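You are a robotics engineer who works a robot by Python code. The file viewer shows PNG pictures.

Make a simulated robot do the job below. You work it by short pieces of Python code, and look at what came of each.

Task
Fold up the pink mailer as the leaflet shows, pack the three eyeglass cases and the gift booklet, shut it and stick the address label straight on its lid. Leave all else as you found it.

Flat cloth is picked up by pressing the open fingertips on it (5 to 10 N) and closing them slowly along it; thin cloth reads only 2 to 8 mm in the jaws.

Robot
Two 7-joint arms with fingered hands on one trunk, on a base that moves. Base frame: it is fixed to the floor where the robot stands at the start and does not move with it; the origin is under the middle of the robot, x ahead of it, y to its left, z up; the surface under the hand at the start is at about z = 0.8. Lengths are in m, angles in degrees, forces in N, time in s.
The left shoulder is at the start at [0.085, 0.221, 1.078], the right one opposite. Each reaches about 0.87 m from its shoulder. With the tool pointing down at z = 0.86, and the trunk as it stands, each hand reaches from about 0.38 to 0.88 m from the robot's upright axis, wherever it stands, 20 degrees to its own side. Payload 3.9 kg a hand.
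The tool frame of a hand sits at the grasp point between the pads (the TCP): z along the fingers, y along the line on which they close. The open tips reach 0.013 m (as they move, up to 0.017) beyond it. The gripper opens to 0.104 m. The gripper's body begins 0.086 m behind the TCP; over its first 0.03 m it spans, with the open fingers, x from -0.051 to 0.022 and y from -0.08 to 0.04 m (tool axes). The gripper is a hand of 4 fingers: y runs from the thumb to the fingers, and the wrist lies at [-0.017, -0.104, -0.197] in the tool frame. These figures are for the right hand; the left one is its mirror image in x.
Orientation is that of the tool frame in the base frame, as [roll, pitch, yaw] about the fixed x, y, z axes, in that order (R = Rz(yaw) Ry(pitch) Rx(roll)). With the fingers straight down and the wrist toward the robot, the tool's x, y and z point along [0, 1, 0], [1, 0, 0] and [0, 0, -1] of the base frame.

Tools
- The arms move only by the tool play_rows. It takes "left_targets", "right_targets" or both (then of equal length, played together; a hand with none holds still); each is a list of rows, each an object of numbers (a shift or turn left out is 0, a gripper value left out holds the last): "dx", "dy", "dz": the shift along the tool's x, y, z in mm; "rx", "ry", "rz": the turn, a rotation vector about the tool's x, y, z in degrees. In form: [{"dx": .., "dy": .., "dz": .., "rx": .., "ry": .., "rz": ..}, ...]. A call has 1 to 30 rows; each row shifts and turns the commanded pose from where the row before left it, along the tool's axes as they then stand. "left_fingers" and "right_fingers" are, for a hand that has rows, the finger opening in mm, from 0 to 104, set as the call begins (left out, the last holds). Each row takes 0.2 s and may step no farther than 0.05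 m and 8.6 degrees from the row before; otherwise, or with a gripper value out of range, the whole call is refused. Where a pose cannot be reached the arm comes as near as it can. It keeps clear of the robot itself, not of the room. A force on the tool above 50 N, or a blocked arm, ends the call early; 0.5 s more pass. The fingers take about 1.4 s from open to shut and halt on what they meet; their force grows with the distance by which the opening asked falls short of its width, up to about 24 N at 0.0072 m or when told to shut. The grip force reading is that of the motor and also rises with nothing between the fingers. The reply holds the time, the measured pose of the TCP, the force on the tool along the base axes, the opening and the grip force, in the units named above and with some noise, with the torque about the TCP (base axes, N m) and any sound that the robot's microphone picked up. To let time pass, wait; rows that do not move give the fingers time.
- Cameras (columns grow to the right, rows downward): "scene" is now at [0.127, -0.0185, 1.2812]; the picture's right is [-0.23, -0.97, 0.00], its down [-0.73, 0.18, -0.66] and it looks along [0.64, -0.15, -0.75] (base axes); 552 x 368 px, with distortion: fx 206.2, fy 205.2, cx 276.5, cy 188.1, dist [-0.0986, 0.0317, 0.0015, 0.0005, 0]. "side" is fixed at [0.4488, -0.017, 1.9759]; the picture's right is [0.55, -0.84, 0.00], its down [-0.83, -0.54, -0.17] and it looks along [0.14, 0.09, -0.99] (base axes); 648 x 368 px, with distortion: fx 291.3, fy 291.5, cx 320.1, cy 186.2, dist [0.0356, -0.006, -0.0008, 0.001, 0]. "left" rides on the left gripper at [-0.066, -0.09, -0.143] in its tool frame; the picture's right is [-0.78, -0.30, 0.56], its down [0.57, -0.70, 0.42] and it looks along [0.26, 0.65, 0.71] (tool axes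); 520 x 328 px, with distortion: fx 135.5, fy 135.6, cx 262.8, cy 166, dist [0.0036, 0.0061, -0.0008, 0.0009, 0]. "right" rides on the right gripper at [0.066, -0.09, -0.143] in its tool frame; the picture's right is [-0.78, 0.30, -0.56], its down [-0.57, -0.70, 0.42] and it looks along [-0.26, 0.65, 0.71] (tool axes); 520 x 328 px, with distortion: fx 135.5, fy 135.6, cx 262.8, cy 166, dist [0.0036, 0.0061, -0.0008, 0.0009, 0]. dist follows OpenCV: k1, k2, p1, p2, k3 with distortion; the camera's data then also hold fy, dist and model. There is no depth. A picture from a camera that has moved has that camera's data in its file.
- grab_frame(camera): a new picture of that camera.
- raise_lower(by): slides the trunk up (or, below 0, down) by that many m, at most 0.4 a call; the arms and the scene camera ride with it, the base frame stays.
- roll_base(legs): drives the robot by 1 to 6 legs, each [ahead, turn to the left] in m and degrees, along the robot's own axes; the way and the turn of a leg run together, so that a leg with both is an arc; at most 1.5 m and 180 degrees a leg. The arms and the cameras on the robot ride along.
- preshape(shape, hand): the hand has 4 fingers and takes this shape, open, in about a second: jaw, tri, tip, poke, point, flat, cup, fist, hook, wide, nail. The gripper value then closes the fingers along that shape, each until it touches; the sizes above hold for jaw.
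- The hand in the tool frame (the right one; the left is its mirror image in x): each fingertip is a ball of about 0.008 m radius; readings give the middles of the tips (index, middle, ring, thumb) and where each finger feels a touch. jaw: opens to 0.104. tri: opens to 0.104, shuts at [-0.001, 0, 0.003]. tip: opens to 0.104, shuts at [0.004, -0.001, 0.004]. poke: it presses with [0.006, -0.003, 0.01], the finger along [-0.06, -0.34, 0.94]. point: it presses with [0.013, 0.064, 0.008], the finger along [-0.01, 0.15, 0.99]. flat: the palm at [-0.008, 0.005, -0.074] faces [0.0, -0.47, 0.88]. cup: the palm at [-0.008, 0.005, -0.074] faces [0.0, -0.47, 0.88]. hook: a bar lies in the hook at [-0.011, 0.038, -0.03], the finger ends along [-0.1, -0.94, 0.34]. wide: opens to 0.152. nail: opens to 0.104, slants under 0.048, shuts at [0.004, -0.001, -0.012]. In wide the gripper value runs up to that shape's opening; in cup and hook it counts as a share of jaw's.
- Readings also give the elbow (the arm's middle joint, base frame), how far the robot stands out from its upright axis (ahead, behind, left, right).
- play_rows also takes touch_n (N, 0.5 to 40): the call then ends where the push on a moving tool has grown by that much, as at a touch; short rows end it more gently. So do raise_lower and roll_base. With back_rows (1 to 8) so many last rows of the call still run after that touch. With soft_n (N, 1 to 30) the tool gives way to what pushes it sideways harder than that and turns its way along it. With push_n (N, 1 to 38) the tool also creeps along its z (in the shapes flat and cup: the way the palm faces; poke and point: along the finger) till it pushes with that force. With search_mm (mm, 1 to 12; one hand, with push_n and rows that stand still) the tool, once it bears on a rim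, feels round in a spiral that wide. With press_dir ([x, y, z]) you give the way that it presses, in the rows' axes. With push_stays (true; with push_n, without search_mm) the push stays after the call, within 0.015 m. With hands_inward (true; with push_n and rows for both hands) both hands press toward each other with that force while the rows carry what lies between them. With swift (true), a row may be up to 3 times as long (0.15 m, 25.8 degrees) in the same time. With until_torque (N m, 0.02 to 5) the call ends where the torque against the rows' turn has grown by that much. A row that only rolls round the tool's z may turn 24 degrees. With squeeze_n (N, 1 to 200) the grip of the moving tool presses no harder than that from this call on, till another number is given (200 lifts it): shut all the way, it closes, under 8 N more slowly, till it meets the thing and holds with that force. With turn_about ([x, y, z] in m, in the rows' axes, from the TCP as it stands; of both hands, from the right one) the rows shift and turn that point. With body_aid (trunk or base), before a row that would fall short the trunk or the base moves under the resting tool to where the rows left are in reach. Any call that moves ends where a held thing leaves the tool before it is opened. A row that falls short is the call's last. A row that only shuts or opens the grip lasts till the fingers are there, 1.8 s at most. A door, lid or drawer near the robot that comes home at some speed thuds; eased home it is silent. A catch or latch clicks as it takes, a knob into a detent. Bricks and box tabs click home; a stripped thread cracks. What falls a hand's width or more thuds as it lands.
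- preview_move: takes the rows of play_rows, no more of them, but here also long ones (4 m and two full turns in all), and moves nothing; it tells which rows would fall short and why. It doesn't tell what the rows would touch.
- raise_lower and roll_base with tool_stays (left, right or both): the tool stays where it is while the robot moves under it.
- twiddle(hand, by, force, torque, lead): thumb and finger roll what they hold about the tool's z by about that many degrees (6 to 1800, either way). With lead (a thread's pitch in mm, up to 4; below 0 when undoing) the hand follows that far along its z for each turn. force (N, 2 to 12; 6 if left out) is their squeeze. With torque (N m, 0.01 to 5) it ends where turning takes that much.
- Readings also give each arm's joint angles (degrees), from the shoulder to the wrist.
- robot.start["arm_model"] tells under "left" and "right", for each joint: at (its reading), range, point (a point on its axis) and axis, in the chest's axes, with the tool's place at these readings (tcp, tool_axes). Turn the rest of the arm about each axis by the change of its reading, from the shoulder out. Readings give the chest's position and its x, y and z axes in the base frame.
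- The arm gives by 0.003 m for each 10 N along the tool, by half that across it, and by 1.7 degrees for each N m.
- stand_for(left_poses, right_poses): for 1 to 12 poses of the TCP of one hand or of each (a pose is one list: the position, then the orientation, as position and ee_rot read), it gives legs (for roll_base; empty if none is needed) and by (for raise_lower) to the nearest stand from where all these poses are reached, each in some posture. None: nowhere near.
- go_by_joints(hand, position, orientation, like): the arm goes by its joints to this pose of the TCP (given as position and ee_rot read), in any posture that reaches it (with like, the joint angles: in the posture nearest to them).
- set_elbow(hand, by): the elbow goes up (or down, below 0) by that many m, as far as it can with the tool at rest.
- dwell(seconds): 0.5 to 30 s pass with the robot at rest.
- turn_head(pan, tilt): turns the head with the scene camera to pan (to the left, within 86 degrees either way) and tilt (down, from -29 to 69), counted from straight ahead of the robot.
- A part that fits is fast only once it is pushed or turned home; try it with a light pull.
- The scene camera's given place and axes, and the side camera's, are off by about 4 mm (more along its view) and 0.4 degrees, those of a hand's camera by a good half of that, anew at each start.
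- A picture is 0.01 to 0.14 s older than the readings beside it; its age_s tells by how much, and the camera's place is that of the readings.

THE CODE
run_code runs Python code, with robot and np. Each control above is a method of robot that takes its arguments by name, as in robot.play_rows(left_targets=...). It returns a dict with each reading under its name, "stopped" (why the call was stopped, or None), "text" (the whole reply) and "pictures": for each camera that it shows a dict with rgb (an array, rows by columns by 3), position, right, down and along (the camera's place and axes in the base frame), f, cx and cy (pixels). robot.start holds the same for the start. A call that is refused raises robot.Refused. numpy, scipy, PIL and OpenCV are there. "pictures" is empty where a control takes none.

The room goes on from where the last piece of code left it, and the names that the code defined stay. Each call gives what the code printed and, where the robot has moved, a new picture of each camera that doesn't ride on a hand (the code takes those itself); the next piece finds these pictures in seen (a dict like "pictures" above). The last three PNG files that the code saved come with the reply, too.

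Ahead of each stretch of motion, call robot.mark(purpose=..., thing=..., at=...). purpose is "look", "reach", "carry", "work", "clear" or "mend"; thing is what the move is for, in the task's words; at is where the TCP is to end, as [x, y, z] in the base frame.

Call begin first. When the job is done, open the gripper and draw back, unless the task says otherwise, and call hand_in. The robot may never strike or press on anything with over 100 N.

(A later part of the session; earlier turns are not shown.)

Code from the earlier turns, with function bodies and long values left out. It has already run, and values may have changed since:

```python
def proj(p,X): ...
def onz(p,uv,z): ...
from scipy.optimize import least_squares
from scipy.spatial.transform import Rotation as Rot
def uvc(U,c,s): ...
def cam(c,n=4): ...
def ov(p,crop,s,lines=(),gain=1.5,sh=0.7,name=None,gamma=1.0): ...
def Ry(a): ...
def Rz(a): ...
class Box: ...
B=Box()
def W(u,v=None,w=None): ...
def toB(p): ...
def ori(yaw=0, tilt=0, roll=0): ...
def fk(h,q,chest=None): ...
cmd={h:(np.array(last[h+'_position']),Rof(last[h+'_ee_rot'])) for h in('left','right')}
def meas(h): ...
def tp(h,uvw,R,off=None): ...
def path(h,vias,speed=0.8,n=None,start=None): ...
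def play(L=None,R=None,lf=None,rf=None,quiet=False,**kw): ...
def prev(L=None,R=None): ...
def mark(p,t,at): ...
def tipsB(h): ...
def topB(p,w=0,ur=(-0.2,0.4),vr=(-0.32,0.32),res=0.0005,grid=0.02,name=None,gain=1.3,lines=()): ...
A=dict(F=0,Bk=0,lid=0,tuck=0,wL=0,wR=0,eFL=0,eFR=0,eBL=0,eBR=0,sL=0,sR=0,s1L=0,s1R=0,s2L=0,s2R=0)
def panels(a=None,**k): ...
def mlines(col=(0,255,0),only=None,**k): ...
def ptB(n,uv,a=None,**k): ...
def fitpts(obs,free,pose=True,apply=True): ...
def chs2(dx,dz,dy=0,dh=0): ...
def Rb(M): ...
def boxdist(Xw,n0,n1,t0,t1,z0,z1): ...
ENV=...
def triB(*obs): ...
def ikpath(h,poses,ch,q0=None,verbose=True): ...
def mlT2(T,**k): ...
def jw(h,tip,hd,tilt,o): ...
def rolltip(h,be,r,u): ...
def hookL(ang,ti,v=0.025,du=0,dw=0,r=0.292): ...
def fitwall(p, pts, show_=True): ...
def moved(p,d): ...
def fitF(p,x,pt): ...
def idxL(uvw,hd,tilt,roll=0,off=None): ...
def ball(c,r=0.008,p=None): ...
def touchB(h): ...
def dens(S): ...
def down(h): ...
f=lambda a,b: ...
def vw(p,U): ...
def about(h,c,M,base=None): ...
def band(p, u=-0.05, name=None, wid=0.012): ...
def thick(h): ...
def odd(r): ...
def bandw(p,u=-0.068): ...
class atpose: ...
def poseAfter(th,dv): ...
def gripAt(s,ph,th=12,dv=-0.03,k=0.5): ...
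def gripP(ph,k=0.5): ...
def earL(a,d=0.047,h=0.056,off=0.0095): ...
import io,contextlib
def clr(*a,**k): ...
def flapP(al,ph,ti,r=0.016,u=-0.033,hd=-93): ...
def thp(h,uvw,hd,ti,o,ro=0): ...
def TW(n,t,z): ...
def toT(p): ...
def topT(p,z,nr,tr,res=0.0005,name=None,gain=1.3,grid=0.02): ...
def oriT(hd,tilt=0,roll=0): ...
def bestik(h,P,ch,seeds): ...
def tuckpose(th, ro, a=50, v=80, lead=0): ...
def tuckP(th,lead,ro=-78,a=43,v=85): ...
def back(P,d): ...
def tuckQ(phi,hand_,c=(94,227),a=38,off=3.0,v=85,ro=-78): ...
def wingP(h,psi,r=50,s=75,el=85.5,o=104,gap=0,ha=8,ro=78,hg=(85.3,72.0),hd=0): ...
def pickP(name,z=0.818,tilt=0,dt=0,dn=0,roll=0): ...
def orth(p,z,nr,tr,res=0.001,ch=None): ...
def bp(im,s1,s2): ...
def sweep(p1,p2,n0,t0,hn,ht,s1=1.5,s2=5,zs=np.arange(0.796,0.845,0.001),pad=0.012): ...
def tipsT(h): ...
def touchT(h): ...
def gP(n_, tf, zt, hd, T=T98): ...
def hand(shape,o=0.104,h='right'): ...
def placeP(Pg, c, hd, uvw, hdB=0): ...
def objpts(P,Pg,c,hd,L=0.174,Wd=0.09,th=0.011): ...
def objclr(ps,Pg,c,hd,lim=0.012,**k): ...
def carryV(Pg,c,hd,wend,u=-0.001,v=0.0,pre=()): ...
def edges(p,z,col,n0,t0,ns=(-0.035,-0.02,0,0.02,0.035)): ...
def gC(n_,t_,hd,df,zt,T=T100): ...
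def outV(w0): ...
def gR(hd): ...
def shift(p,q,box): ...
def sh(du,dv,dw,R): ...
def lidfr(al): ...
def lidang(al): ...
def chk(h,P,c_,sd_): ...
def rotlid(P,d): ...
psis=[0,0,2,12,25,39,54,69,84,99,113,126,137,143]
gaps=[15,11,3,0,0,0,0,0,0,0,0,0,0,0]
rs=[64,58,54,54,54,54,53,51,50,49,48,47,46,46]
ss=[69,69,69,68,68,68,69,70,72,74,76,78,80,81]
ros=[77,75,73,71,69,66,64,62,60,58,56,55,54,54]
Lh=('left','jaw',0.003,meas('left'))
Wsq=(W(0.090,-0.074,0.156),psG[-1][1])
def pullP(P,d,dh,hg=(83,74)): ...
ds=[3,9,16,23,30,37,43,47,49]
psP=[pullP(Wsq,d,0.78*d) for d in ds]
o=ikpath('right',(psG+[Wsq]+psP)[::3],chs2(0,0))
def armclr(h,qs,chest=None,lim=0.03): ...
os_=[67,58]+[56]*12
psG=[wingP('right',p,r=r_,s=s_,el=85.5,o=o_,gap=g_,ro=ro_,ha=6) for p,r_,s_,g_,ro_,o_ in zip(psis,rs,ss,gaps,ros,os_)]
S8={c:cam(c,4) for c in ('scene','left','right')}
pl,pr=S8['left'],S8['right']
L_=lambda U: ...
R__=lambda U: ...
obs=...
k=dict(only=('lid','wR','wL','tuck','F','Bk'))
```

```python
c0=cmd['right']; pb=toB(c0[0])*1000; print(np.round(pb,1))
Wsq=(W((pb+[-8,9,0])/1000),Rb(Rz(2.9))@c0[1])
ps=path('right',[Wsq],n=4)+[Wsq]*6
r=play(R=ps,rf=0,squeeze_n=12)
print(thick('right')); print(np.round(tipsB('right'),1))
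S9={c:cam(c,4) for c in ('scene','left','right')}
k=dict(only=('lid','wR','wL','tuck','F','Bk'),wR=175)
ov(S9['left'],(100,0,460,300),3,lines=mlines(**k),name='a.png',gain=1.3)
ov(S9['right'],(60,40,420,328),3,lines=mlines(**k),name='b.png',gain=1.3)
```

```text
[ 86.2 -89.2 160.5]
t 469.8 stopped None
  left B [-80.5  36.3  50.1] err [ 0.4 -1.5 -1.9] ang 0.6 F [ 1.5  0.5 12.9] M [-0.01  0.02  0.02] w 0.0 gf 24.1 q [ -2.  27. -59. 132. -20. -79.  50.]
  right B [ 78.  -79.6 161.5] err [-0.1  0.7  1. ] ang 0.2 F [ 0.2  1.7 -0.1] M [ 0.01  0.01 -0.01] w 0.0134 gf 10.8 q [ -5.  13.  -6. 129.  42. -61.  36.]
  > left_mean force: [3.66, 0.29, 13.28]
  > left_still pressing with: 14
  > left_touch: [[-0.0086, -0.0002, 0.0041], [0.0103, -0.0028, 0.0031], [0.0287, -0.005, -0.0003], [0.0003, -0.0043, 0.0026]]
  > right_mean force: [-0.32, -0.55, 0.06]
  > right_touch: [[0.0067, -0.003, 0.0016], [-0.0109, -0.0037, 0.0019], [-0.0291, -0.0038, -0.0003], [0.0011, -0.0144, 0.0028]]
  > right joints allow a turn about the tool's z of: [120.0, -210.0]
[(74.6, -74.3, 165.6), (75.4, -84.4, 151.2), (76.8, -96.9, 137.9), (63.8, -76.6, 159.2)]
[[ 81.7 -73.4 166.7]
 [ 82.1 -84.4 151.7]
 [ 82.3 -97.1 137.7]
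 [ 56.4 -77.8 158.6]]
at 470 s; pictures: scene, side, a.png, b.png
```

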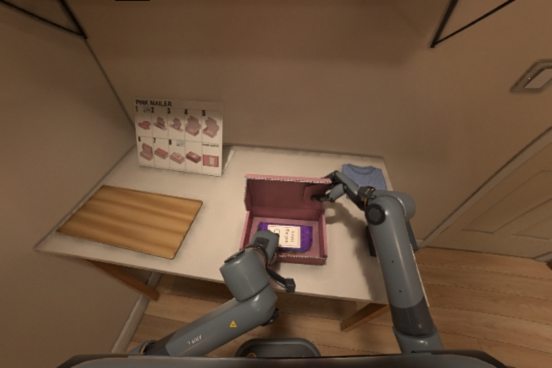

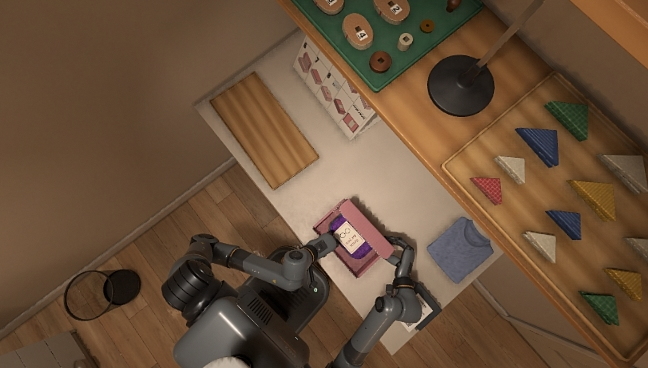

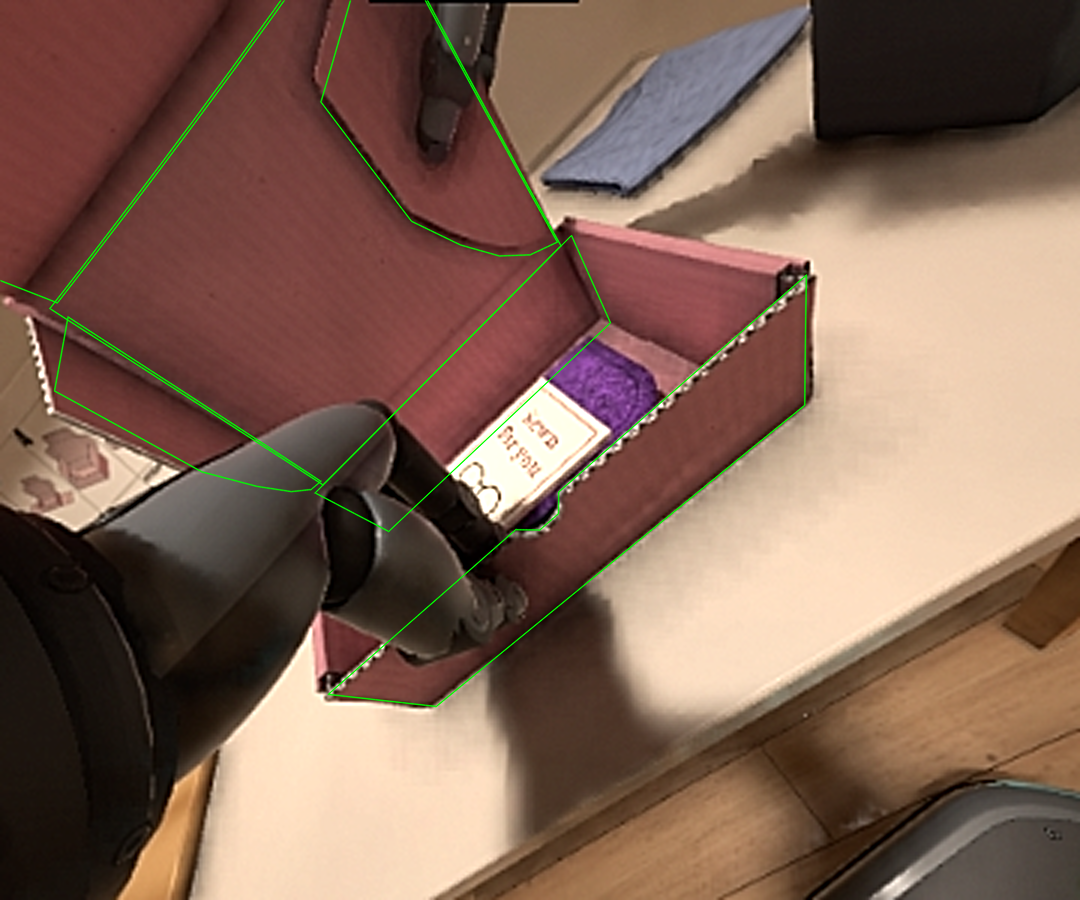

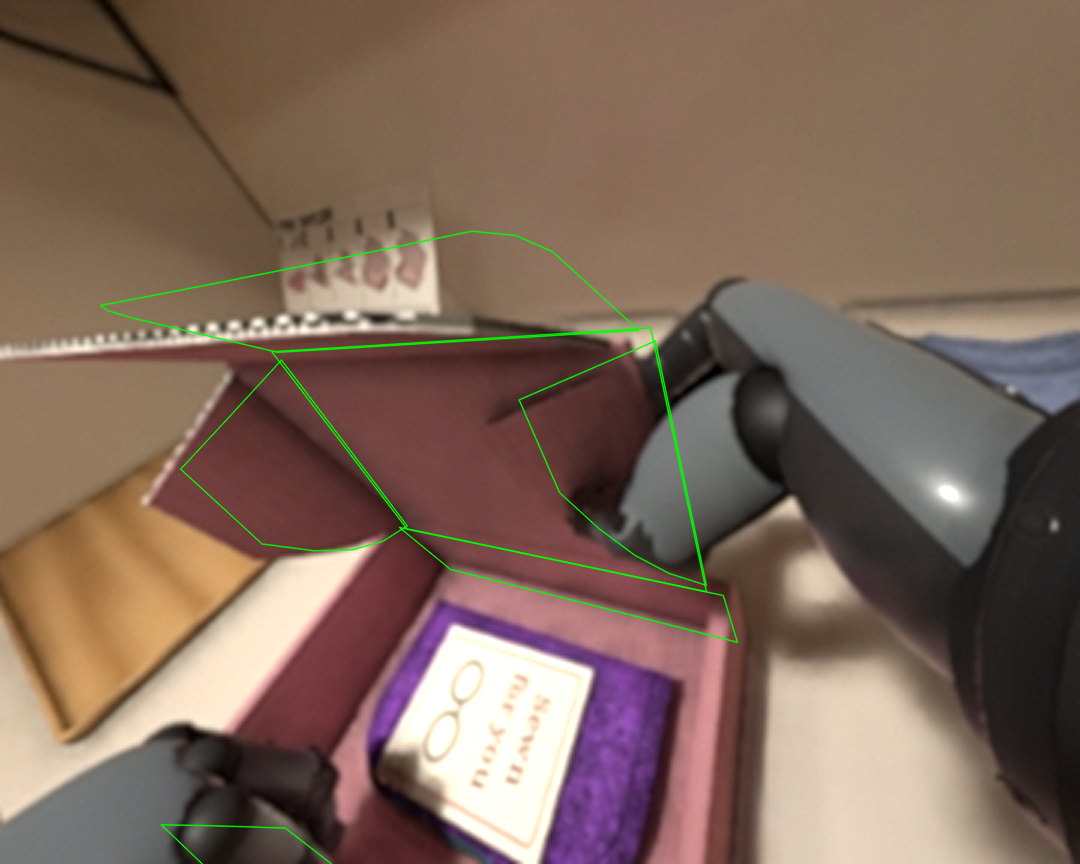

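```python
def fit6(obs,free,pr=0.02):
    def T(x): return Rot.from_euler('xyz',x[3:6],degrees=True).as_matrix(),x[:3]/1000
    def f(x):
        a={**A,**dict(zip(free,x[6:]))};Pn=panels(a);Q,t=T(x);r=[]
        for p,n,uv,px in obs:
            q=(Pn[n][1]@np.array([uv[0],uv[1],uv[2] if len(uv)>2 else 0,1.]))[:3]/1000
            r+=list(proj(p,W(Q@q+t))-px)
        return np.r_[r,x[:6]*pr,0.004*(x[6:]-[A[k] for k in free])]
    s=least_squares(f,np.r_[np.zeros(6),[A[k] for k in free]].astype(float));x=s.x
    print('t',np.round(x[:3],1),'rpy',np.round(x[3:6],1),dict(zip(free,np.round(x[6:],1).tolist())),'res',np.round(s.fun[:2*len(obs)],1))
    Q,t=T(x);a={**A,**dict(zip(free,x[6:]))}
    return Q,t,a
pl,pr=S9['left'],S9['right']
obs=[(pl,'F',(-151.5,-120),L_((812,280))),(pl,'F',(-151.5,120),L_((325,695))),(pl,'F',(-79,-122,-3),L_((812,400))),(pl,'F',(-79,122,-3),L_((430,708))),
(pl,'lid',(308,111.5),L_((8,300))),(pl,'wL',(279,176),L_((51,410))),(pl,'wR',(279,-176),L_((317,78))),(pl,'lid',(153,-111.5),L_((559,233))),(pl,'base',(78,-114),L_((601,320))),
(pr,'lid',(308,111.5),R__((229,366))),(pr,'wL',(279,176),R__((145,502))),(pr,'wR',(279,-176),R__((487,421))),(pr,'lid',(308,-111.5),R__((625,340))),(pr,'lid',(153,111.5),R__((390,535))),(pr,'base',(78,114),R__((442,562)))]
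Q6,t6,a6=fit6(obs,['lid','wL','wR','Bk','F'])
print('hinge',np.round((Q6@ptB('lid',(153,-75),a=a6)+t6)*1000,1),'lid top',np.round((Q6@ptB('lid',(308,-75),a=a6)+t6)*1000,1))
print(triB((pl,L_((559,233))),(pr,R__((703,590)))))
ov(S9['left'],(230,50,400,150),7,name='a.png',gain=1.4)
ov(S9['right'],(240,200,340,328),7,name='b.png',gain=1.6)
```

```text
t [ 1.9 -0.2  2.3] rpy [-0.1 -1.2 -0.2] {'lid': -7.0, 'wL': 92.5, 'wR': 172.6, 'Bk': 97.7, 'F': 83.3} res [-0.2 -1.7  0.8  0.7 -0.4  0.8  1.1  0.4  0.3  1.9 -2.2 -2.3 -2.1  1.   0.2  1.7 -0.2  0.7 -0.8 -1.2 -0.7  0.2 -0.   0.6  0.8  1.5  3.6 -2.3  4.1
  0.9]
hinge [ 68.4 -75.3  76.2] lid top [ 63.4 -75.  231.1]
(array([  68. , -112.1,   79.3]), [array([-0.3,  0.1]), array([0.3, 0.3])])
at 470 s; pictures: a.png, b.png
```

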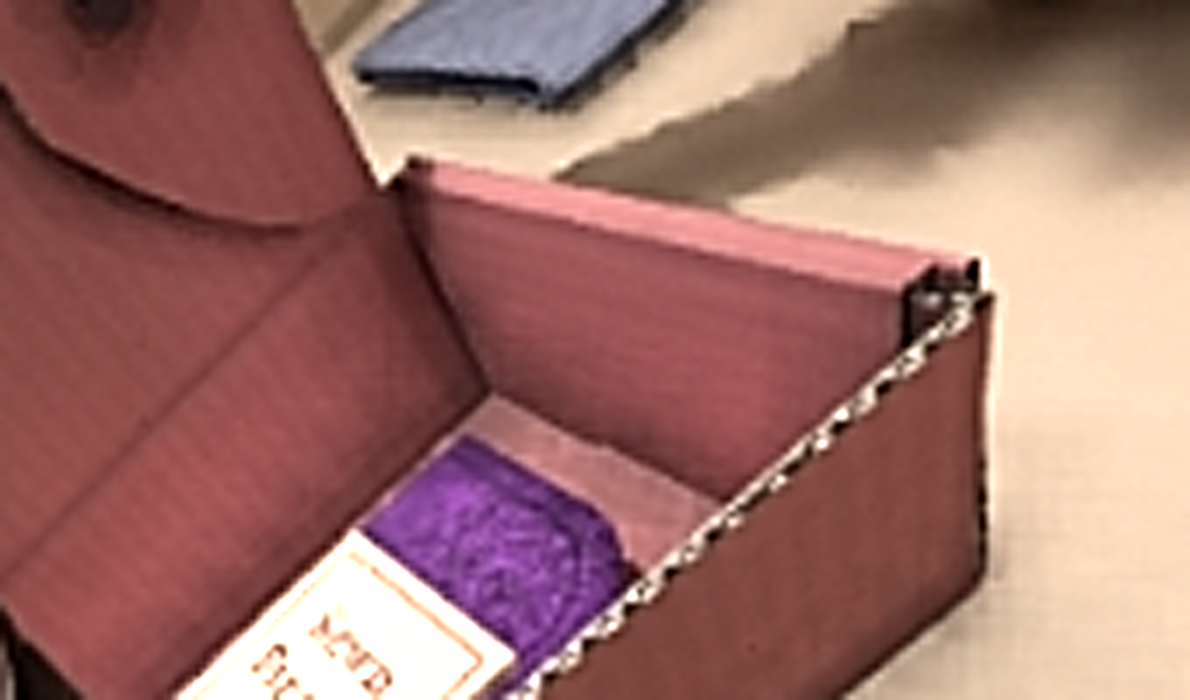

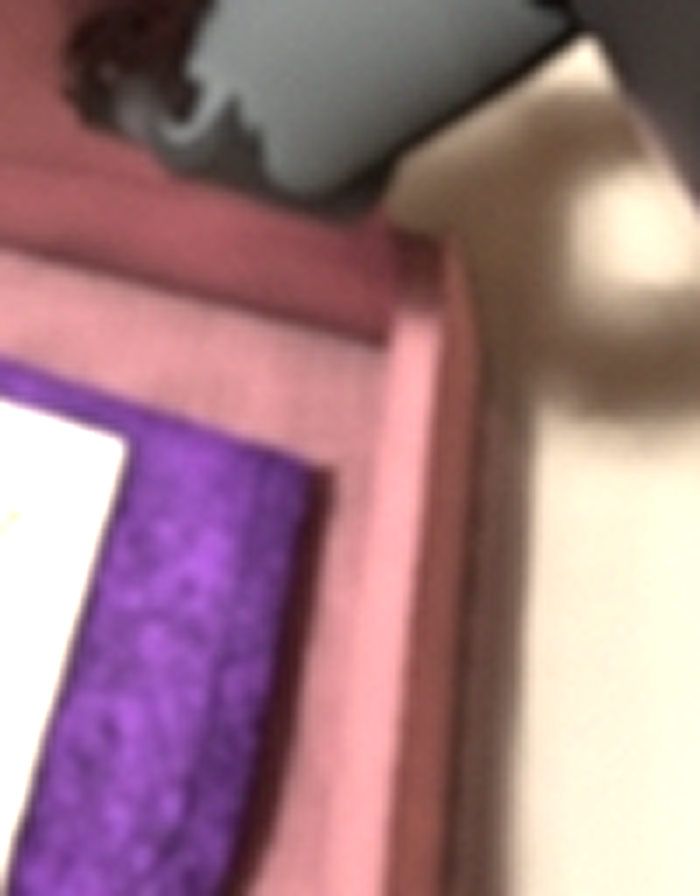

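```python
pr=cam('right',12); pl=cam('left',12); sc=cam('scene',12); sd=cam('side',12)
print(np.round(toB(pr['position'])*1000),np.round(toB(pl['position'])*1000))
ov(pr,(150,170,350,328),6,name='a.png',gain=1.5,gamma=0.8)
ov(sc,(230,160,350,275),8,name='b.png',gain=1.3,gamma=0.9)
topB(sd,0.073,(-0.12,0.14),(-0.16,0.16),0.0003,name='c.png')
```

```text
[ -28. -155.  290.] [-191.  -14.  186.]
at 470 s; pictures: a.png, b.png, c.png
```

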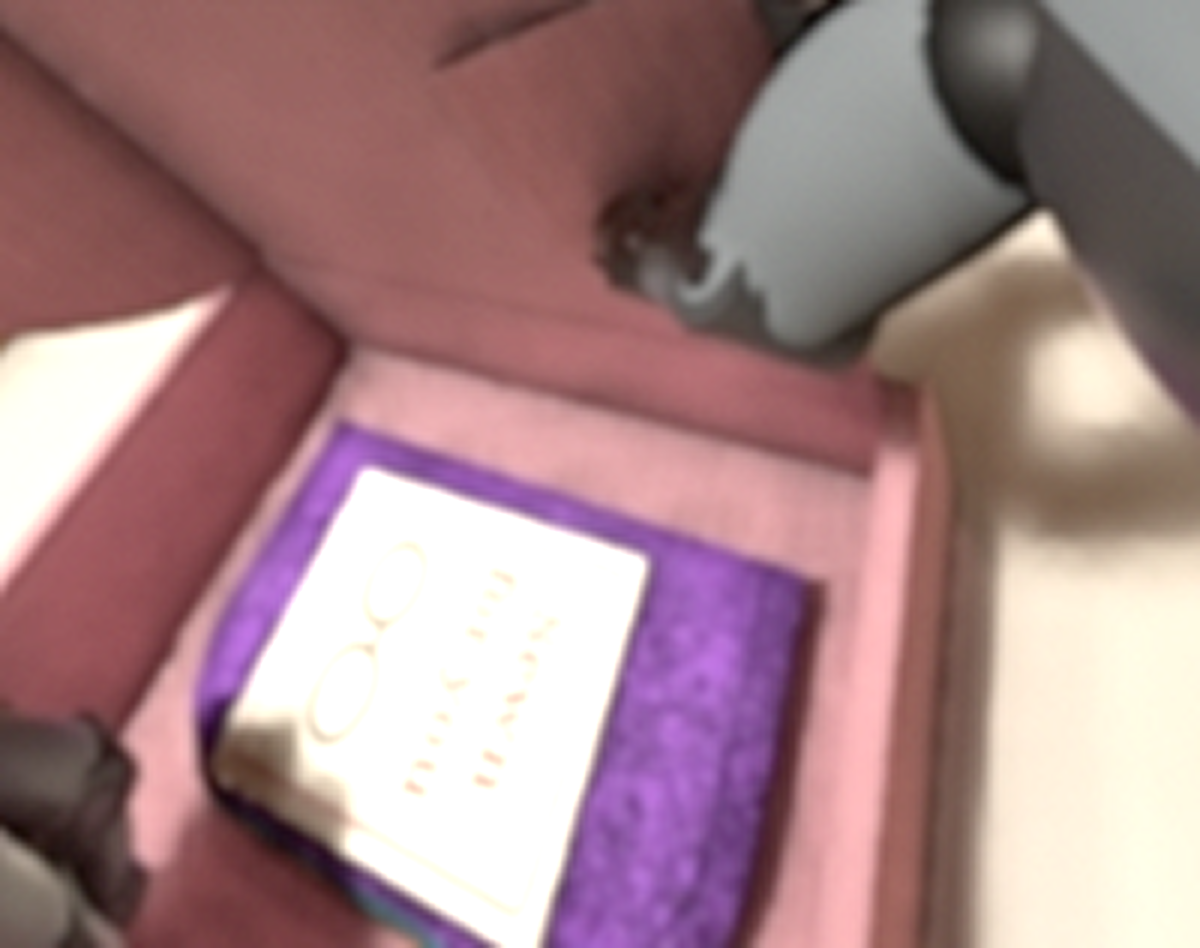

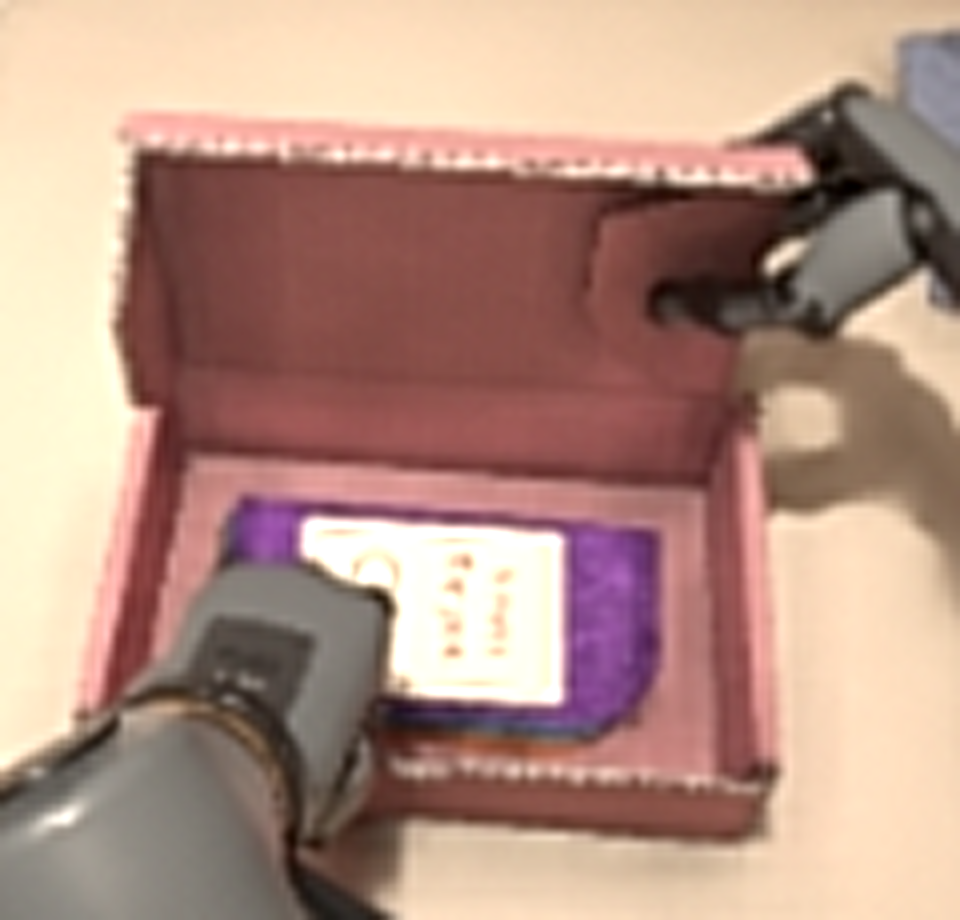

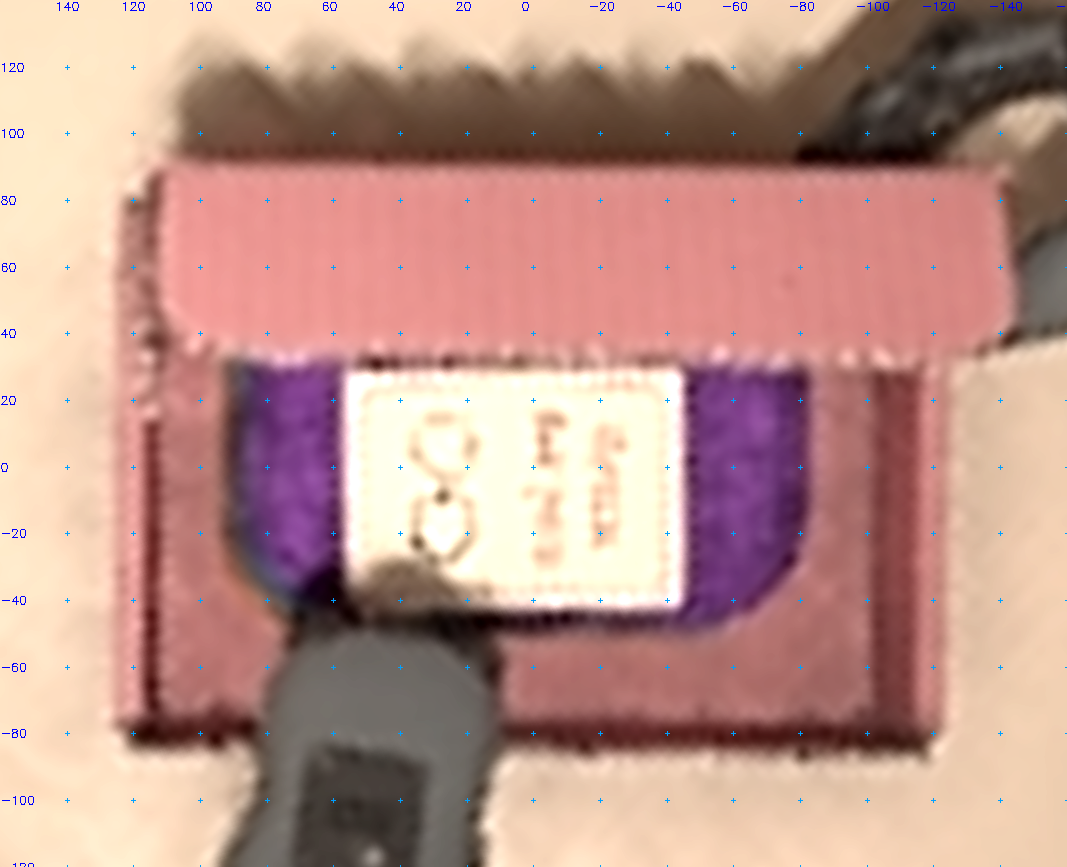

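```python
r6=lambda U:uvc(U,(150,170),6); s8=lambda U:uvc(U,(230,160),8); l7_=lambda U:uvc(U,(230,50),7)
print('hinge L',triB((pr,r6((262,262))),(sc,s8((174,365)))))
print('floor BL',triB((pr,r6((350,348))),(sc,s8((186,457)))))
print('floor BR',triB((pl,l7_((491,392))),(sc,s8((706,487)))))
print('strip R rear outer',triB((pr,r6((920,388))),(pl,l7_((428,163)))))
print('hinge R',triB((pr,r6((868,372))),(pl,l7_((383,186)))))
print('case corner BR',triB((pr,r6((820,583))),(pl,l7_((467,436)))))
print('book BR',triB((pr,r6((646,553))),(pl,l7_((358,531)))))
for U in ((500,310),(700,345)): 
    X=onz(pr,r6(U),0.803+0.076);print(np.round(toB(X)*1000,1))
for U in ((200,380),(330,240)):
    X=onz(pl,l7_(U),0.803+0.076);print(np.round(toB(X)*1000,1))
```

```text
hinge L (array([ 74.3, 112.5,  81. ]), [array([ 0. , -1.1]), array([0.1, 0.7])])
floor BL (array([ 75.9, 113.9,  14.7]), [array([-0. , -0.3]), array([0.1, 0.2])])
floor BR (array([  84.9, -116.5,    3.8]), [array([-0.5,  0.3]), array([0.3, 0.2])])
strip R rear outer (array([  74.5, -124.8,   76.7]), [array([0.8, 0.8]), array([-0.8,  0.2])])
hinge R (array([  74.1, -112.2,   81. ]), [array([0.6, 0.6]), array([-0.6,  0.1])])
case corner BR (array([ 43.5, -93.3,  24.1]), [array([-1.1, -1.3]), array([ 1.3, -0.3])])
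book BR (array([ 33.2, -49.4,  35. ]), [array([0.3, 0.4]), array([-0.4,  0. ])])
[74.1  6.5 76. ]
[ 75.6 -62.7  76. ]
[ 81.2 -46.8  76. ]
[ 85. -98.  76.]
at 470 s; pictures: none, as the robot has not moved
```

```python
A.update(Bk=91,lid=0,wR=175,wL=93)
def lidang(al): return 180-al-A['Bk']
c0=cmd['right']
ds=[2,7,14,21,28,35,40,43,44]
psP=[]
for d in ds:
    P=pullP(c0,d,0.8*d,hg=(77,77)); psP.append((P[0]-[0,0,0.003*min(1,d/14)],P[1]))
Lh=('left','jaw',0.003,meas('left'))
t2=clr('right',psP,'jaw',0.008,angs=[{'lid':d} for d in ds],lim=0.02,skip=('lid','wR'),other=Lh)
clr('left',[meas('left')],'jaw',0.003,angs={'lid':44},lim=0.03,skip=('F',))
r=prev(R=psP); o=ikpath('right',psP[::2],chs2(0,0),verbose=False); armclr('right',[x[0] for x in o])
if 'every row is in reach' in r['text']:
    mark('work','lid of the mailer',psP[-1][0])
    r=play(R=psP+[psP[-1]]*2); print(thick('right'))
    S9={c:cam(c,4) for c in ('scene','left','right')}
    k=dict(only=('lid','wR','wL','tuck','F','Bk'),lid=43)
    ov(S9['left'],(100,0,460,300),3,lines=mlines(**k),name='a.png',gain=1.3)
    ov(S9['right'],(60,40,420,328),3,lines=mlines(**k),name='b.png',gain=1.3)
    ov(S9['scene'],(220,150,380,290),6,lines=mlines(**k),name='c.png',gain=1.3)
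```

```text
right clear
    left ('wrist', 'tuck') [(0, 13)]
    left ('palm', 'tuck') [(0, 16)]
    left ('palm', 'wL') [(0, 27)]
every row is in reach
right fingertips at the last pose, as now bent (base frame): [[0.512, -0.192, 0.942], [0.519, -0.204, 0.931], [0.523, -0.219, 0.922], [0.499, -0.193, 0.924]]
   arm right clear
t 472.4 stopped None
  left B [-80.3  36.4  50. ] err [ 0.6 -1.5 -2. ] ang 0.5 F [ 2.6  0.7 13.1] M [-0.01  0.01  0.01] w 0.0 gf 24.0 q [ -2.  27. -59. 132. -20. -79.  50.]
  right B [ 19.7 -80.4 136.9] err [-0.1 -0.1  2. ] ang 0.2 F [2.4 0.1 4. ] M [-0.01 -0.09  0.03] w 0.0007 gf 12.0 q [-25.  27. -12. 133.  83. -17. -23.]
  > left_mean force: [2.87, 0.32, 13.14]
  > left_still pressing with: 14
  > left_touch: [[-0.0077, 0.0, 0.0044], [0.0101, -0.0026, 0.0034], [0.0291, -0.0044, 0.0004], [0.0009, -0.0044, 0.0018]]
  > right_mean force: [2.96, 0.07, 3.02]
  > right_touch: [[0.006, -0.0086, 0.0018], [-0.0121, -0.007, 0.0037], [-0.03, -0.005, 0.0002], [-0.0009, -0.016, 0.0028]]
  > right joints allow a turn about the tool's z of: [0.0, 0.0]
[(10.8, -75.3, 134.1), (22.3, -84.5, 123.3), (32.0, -97.9, 115.3), (9.3, -78.6, 124.6)]
at 472 s; pictures: scene, side, a.png, b.png, c.png
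```

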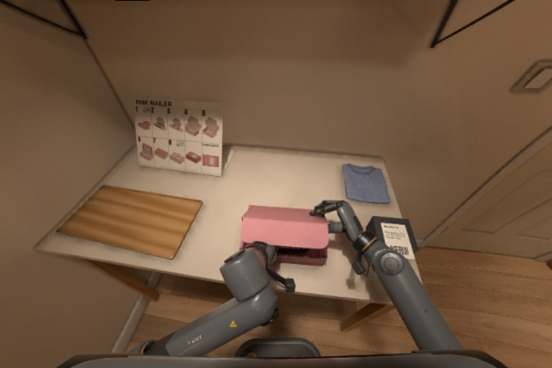

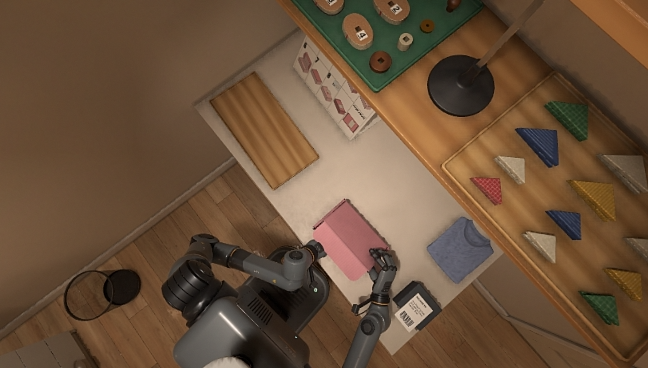

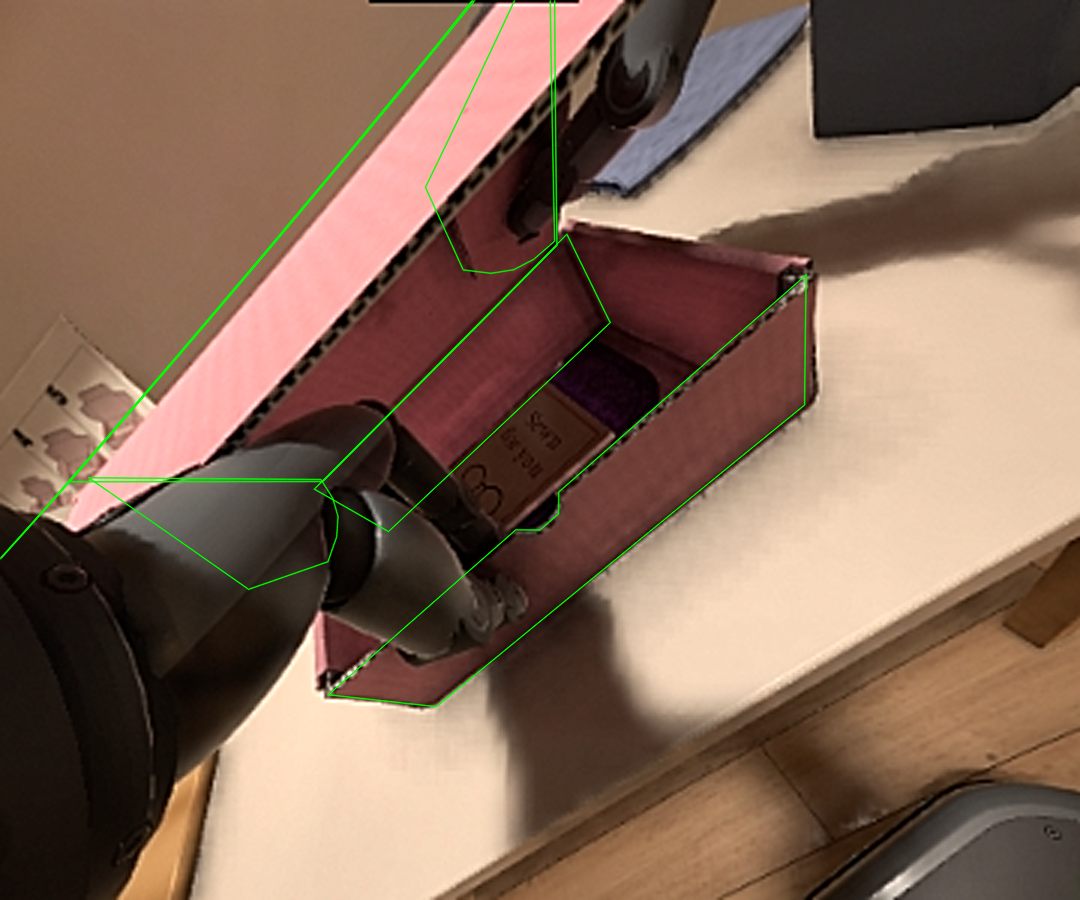

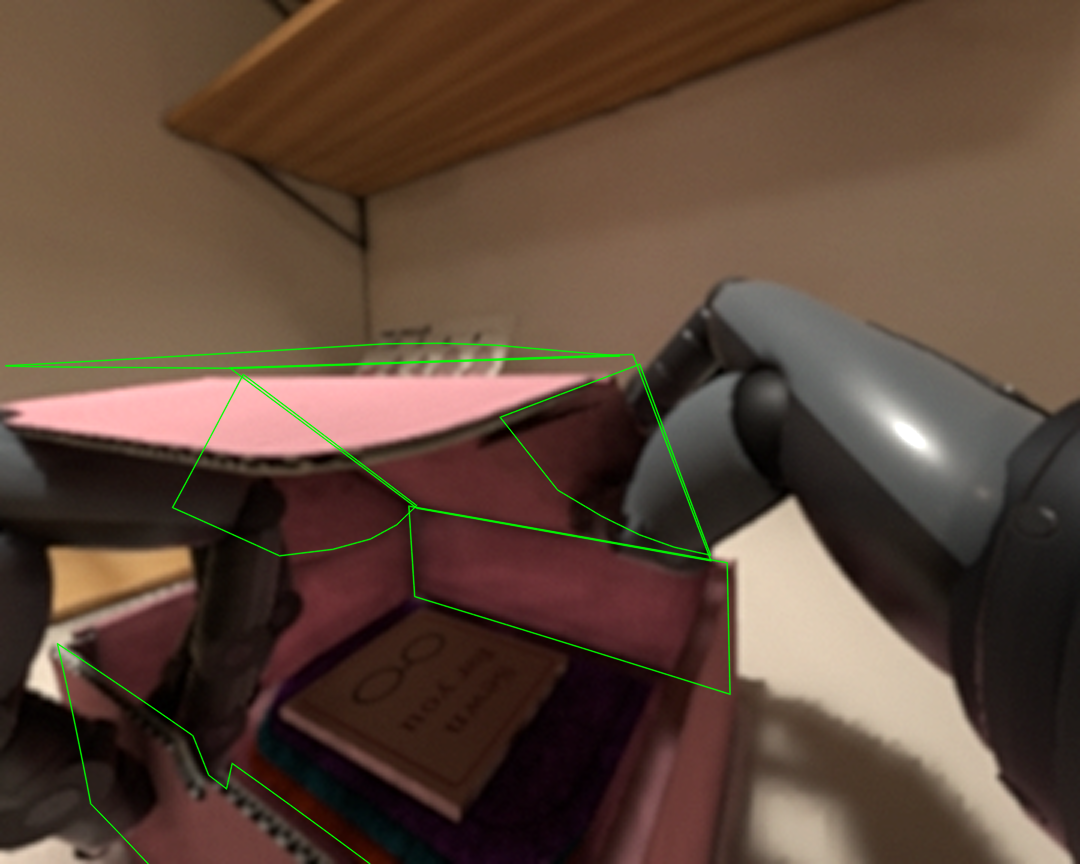

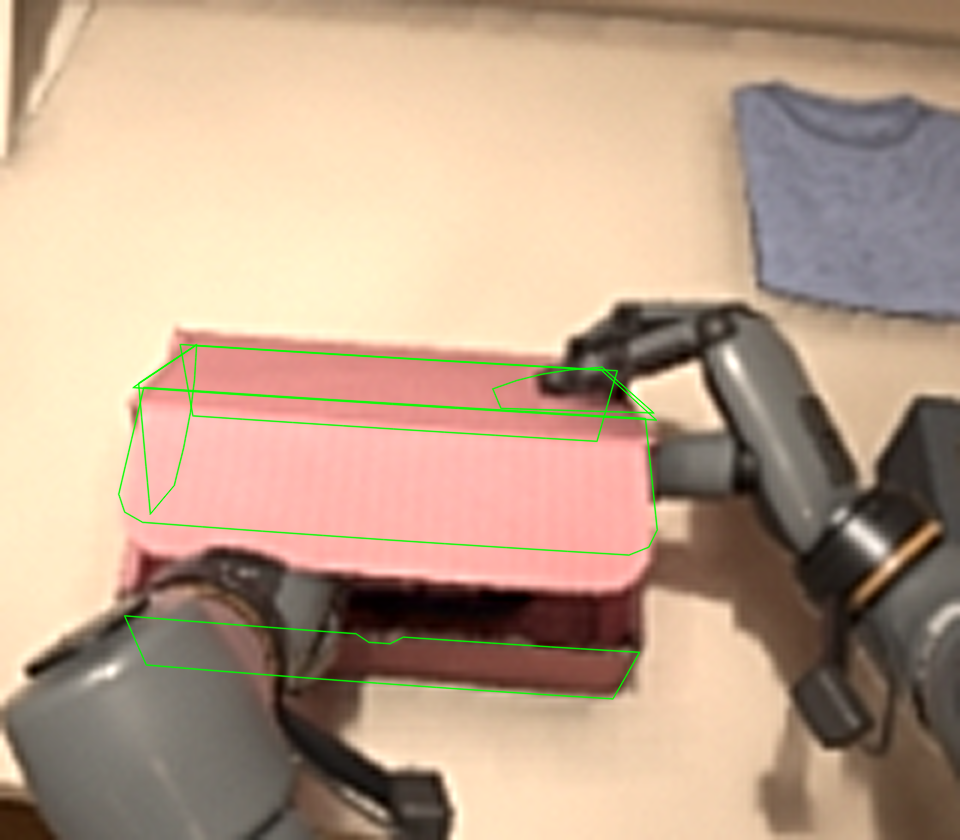

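```python
c0=cmd['right']
def shB(P,du=0,dv=0,dw=0): return (P[0]+W(du/1000,dv/1000,dw/1000)-B.c,P[1])
Rbk=Rb(Rz(8))@ori(0,0,42)
TH77=np.array([0,-0.047,0.0027])
Bst=tp('right',(0.095,-0.072,0.052),Rbk,TH77)
V=[shB(pullP(c0,-10,-9,hg=(77,74)),0,-1,0),shB(pullP(c0,-22,-20,hg=(77,74)),0,-18,4),shB(pullP(c0,-28,-28,hg=(77,74)),0,-62,6),
   tp('right',(0.075,-0.150,0.125),Rb(Rz(3)@Ry(-4))@ori(0,0,50),TH77),tp('right',(0.112,-0.115,0.082),Rb(Rz(7))@ori(0,0,44),TH77),tp('right',(0.104,-0.078,0.056),Rbk,TH77),Bst]
psR=[c0]+path('right',V,speed=0.75); print(len(psR))
for i,p in enumerate(psR):
    o_=min(0.077,0.008+0.013*i); al=min(66,41+4*i)
    s_=io.StringIO()
    with contextlib.redirect_stdout(s_): t=clr('right',[p],'jaw',o_,angs={'lid':lidang(al),'wR':93},lim=0.010,other=Lh,skip=('wR','lid') if i<6 else ())
    print(i,np.round(toB(p[0])*1000),np.round(toB(p[0]+p[1]@[0,-(o_/2+0.008),0.002])*1000),'' if 'clear' in t else t.replace('\n',' '))
r=prev(R=psR); o=ikpath('right',psR[::2],chs2(0,0)); armclr('right',[x[0] for x in o])
```

```text
14
0 [ 20. -80. 135.] [ 12. -79. 126.] 
1 [ 22. -80. 137.] [  9. -78. 124.] 
2 [ 28. -80. 141.] [  8. -79. 126.] 
3 [ 36. -83. 147.] [  9. -82. 131.] 
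4 [ 45. -93. 154.] [ 10. -91. 138.] 
5 [  51. -118.  159.] [   8. -116.  144.] 
6 [  57. -146.  160.] [  12. -144.  149.] 
7 [  87. -152.  148.] [  41. -152.  140.] 
8 [ 121. -150.  131.] [  75. -151.  126.] 
9 [ 145. -136.  110.] [  98. -138.  107.] 
10 [ 159. -115.   88.] [ 112. -119.   86.] 
11 [155. -91.  68.] [109. -96.  67.] 
12 [150. -72.  57.] [104. -77.  56.] 
13 [142. -67.  54.] [ 96. -72.  53.]     right ('thumb', 'Bk') [(0, 2)]     right ('thumb', 'lid') [(0, 3)] 
every row is in reach
right fingertips at the last pose, as now bent (base frame): [[0.632, -0.21, 0.861], [0.633, -0.222, 0.849], [0.633, -0.238, 0.84], [0.613, -0.213, 0.855]]
    0 [-22.  32. -22. 117. -30.  14.  87.] 0.0
    1 [-19.  39. -24. 119. -28.   6.  95.] 0.0
    2 [-11.  56. -28. 124. -14.  -4. 104.] 0.0
    3 [ -9.  75. -27. 125.   6.  -2. 108.] 0.0
    4 [ 26.  82. -55. 117.  52.  -5.  79.] 0.0
    5 [ 17.  50. -28. 105.  66. -39.  42.] 0.0
    6 [ 20.  48. -37. 104.  56. -36.  49.] 0.0
   arm right clear
at 472 s; pictures: scene, side
```

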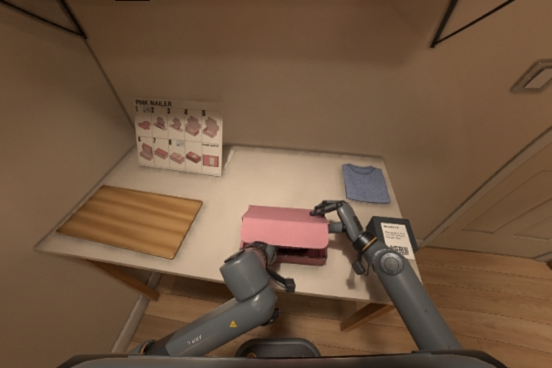

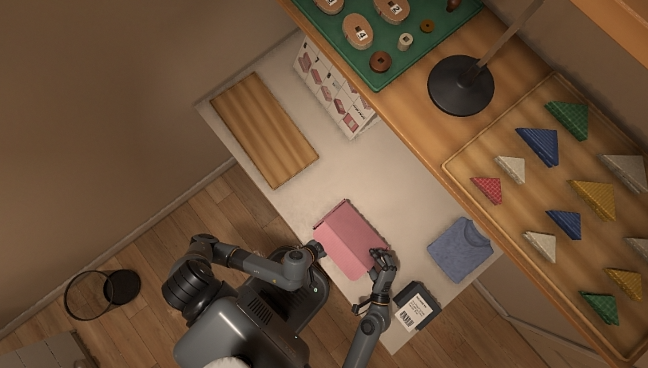

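```python
Bst=tp('right',(0.098,-0.072,0.052),Rbk,TH77); V[-1]=Bst; V[-2]=tp('right',(0.107,-0.08,0.058),Rbk,TH77)
psR=[c0]+path('right',V,speed=0.7); print(len(psR))
mark('reach','back wall of the mailer (to steady it)',Bst[0])
r=play(R=psR,rf=77,squeeze_n=200); print(thick('right'),np.round(tipsB('right'),1))
S10={c:cam(c,6) for c in ('scene','left','right','side')}
k=dict(only=('lid','wR','wL','tuck','F','Bk'),lid=22,Bk=88,wR=93)
ov(S10['left'],(100,0,460,300),3,lines=mlines(**k),name='a.png',gain=1.3)
ov(S10['right'],(0,0,420,328),3,lines=mlines(**k),name='b.png',gain=1.3)
ov(S10['scene'],(220,150,380,290),6,lines=mlines(**k),name='c.png',gain=1.3)
```

```text
14
t 477.4 stopped None
  left B [-82.   37.3  49.5] err [-1.2 -0.6 -2.5] ang 0.8 F [-6.   4.8 14.9] M [-0.06  0.    0.16] w 0.0 gf 24.0 q [ -2.  27. -59. 132. -20. -80.  50.]
  right B [144.7 -70.7  55.6] err [-0.1 -3.5  1.6] ang 0.5 F [ 6.  -4.2  0.5] M [0.16 0.15 0.34] w 0.0775 gf 0.0 q [ 11.  23. -16. 103.  47. -56.  31.]
  > left_still pressing with: 14
  > left_touch: [[-0.008, 0.0009, 0.0052], [0.0095, -0.0041, 0.0024], -, [-0.0005, -0.0056, 0.0022]]
  > right_touch: [-, -, -, [0.0039, -0.0527, -0.0257]]
  > right joints allow a turn about the tool's z of: [100.0, -120.0]
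[None, None, None, (94.8, -92.5, 77.6)] [[189.3 -53.1  59.9]
 [190.9 -69.6  45.4]
 [194.6 -88.1  32.4]
 [102.4 -73.5  52.9]]
at 477 s; pictures: scene, side, a.png, b.png, c.png
```

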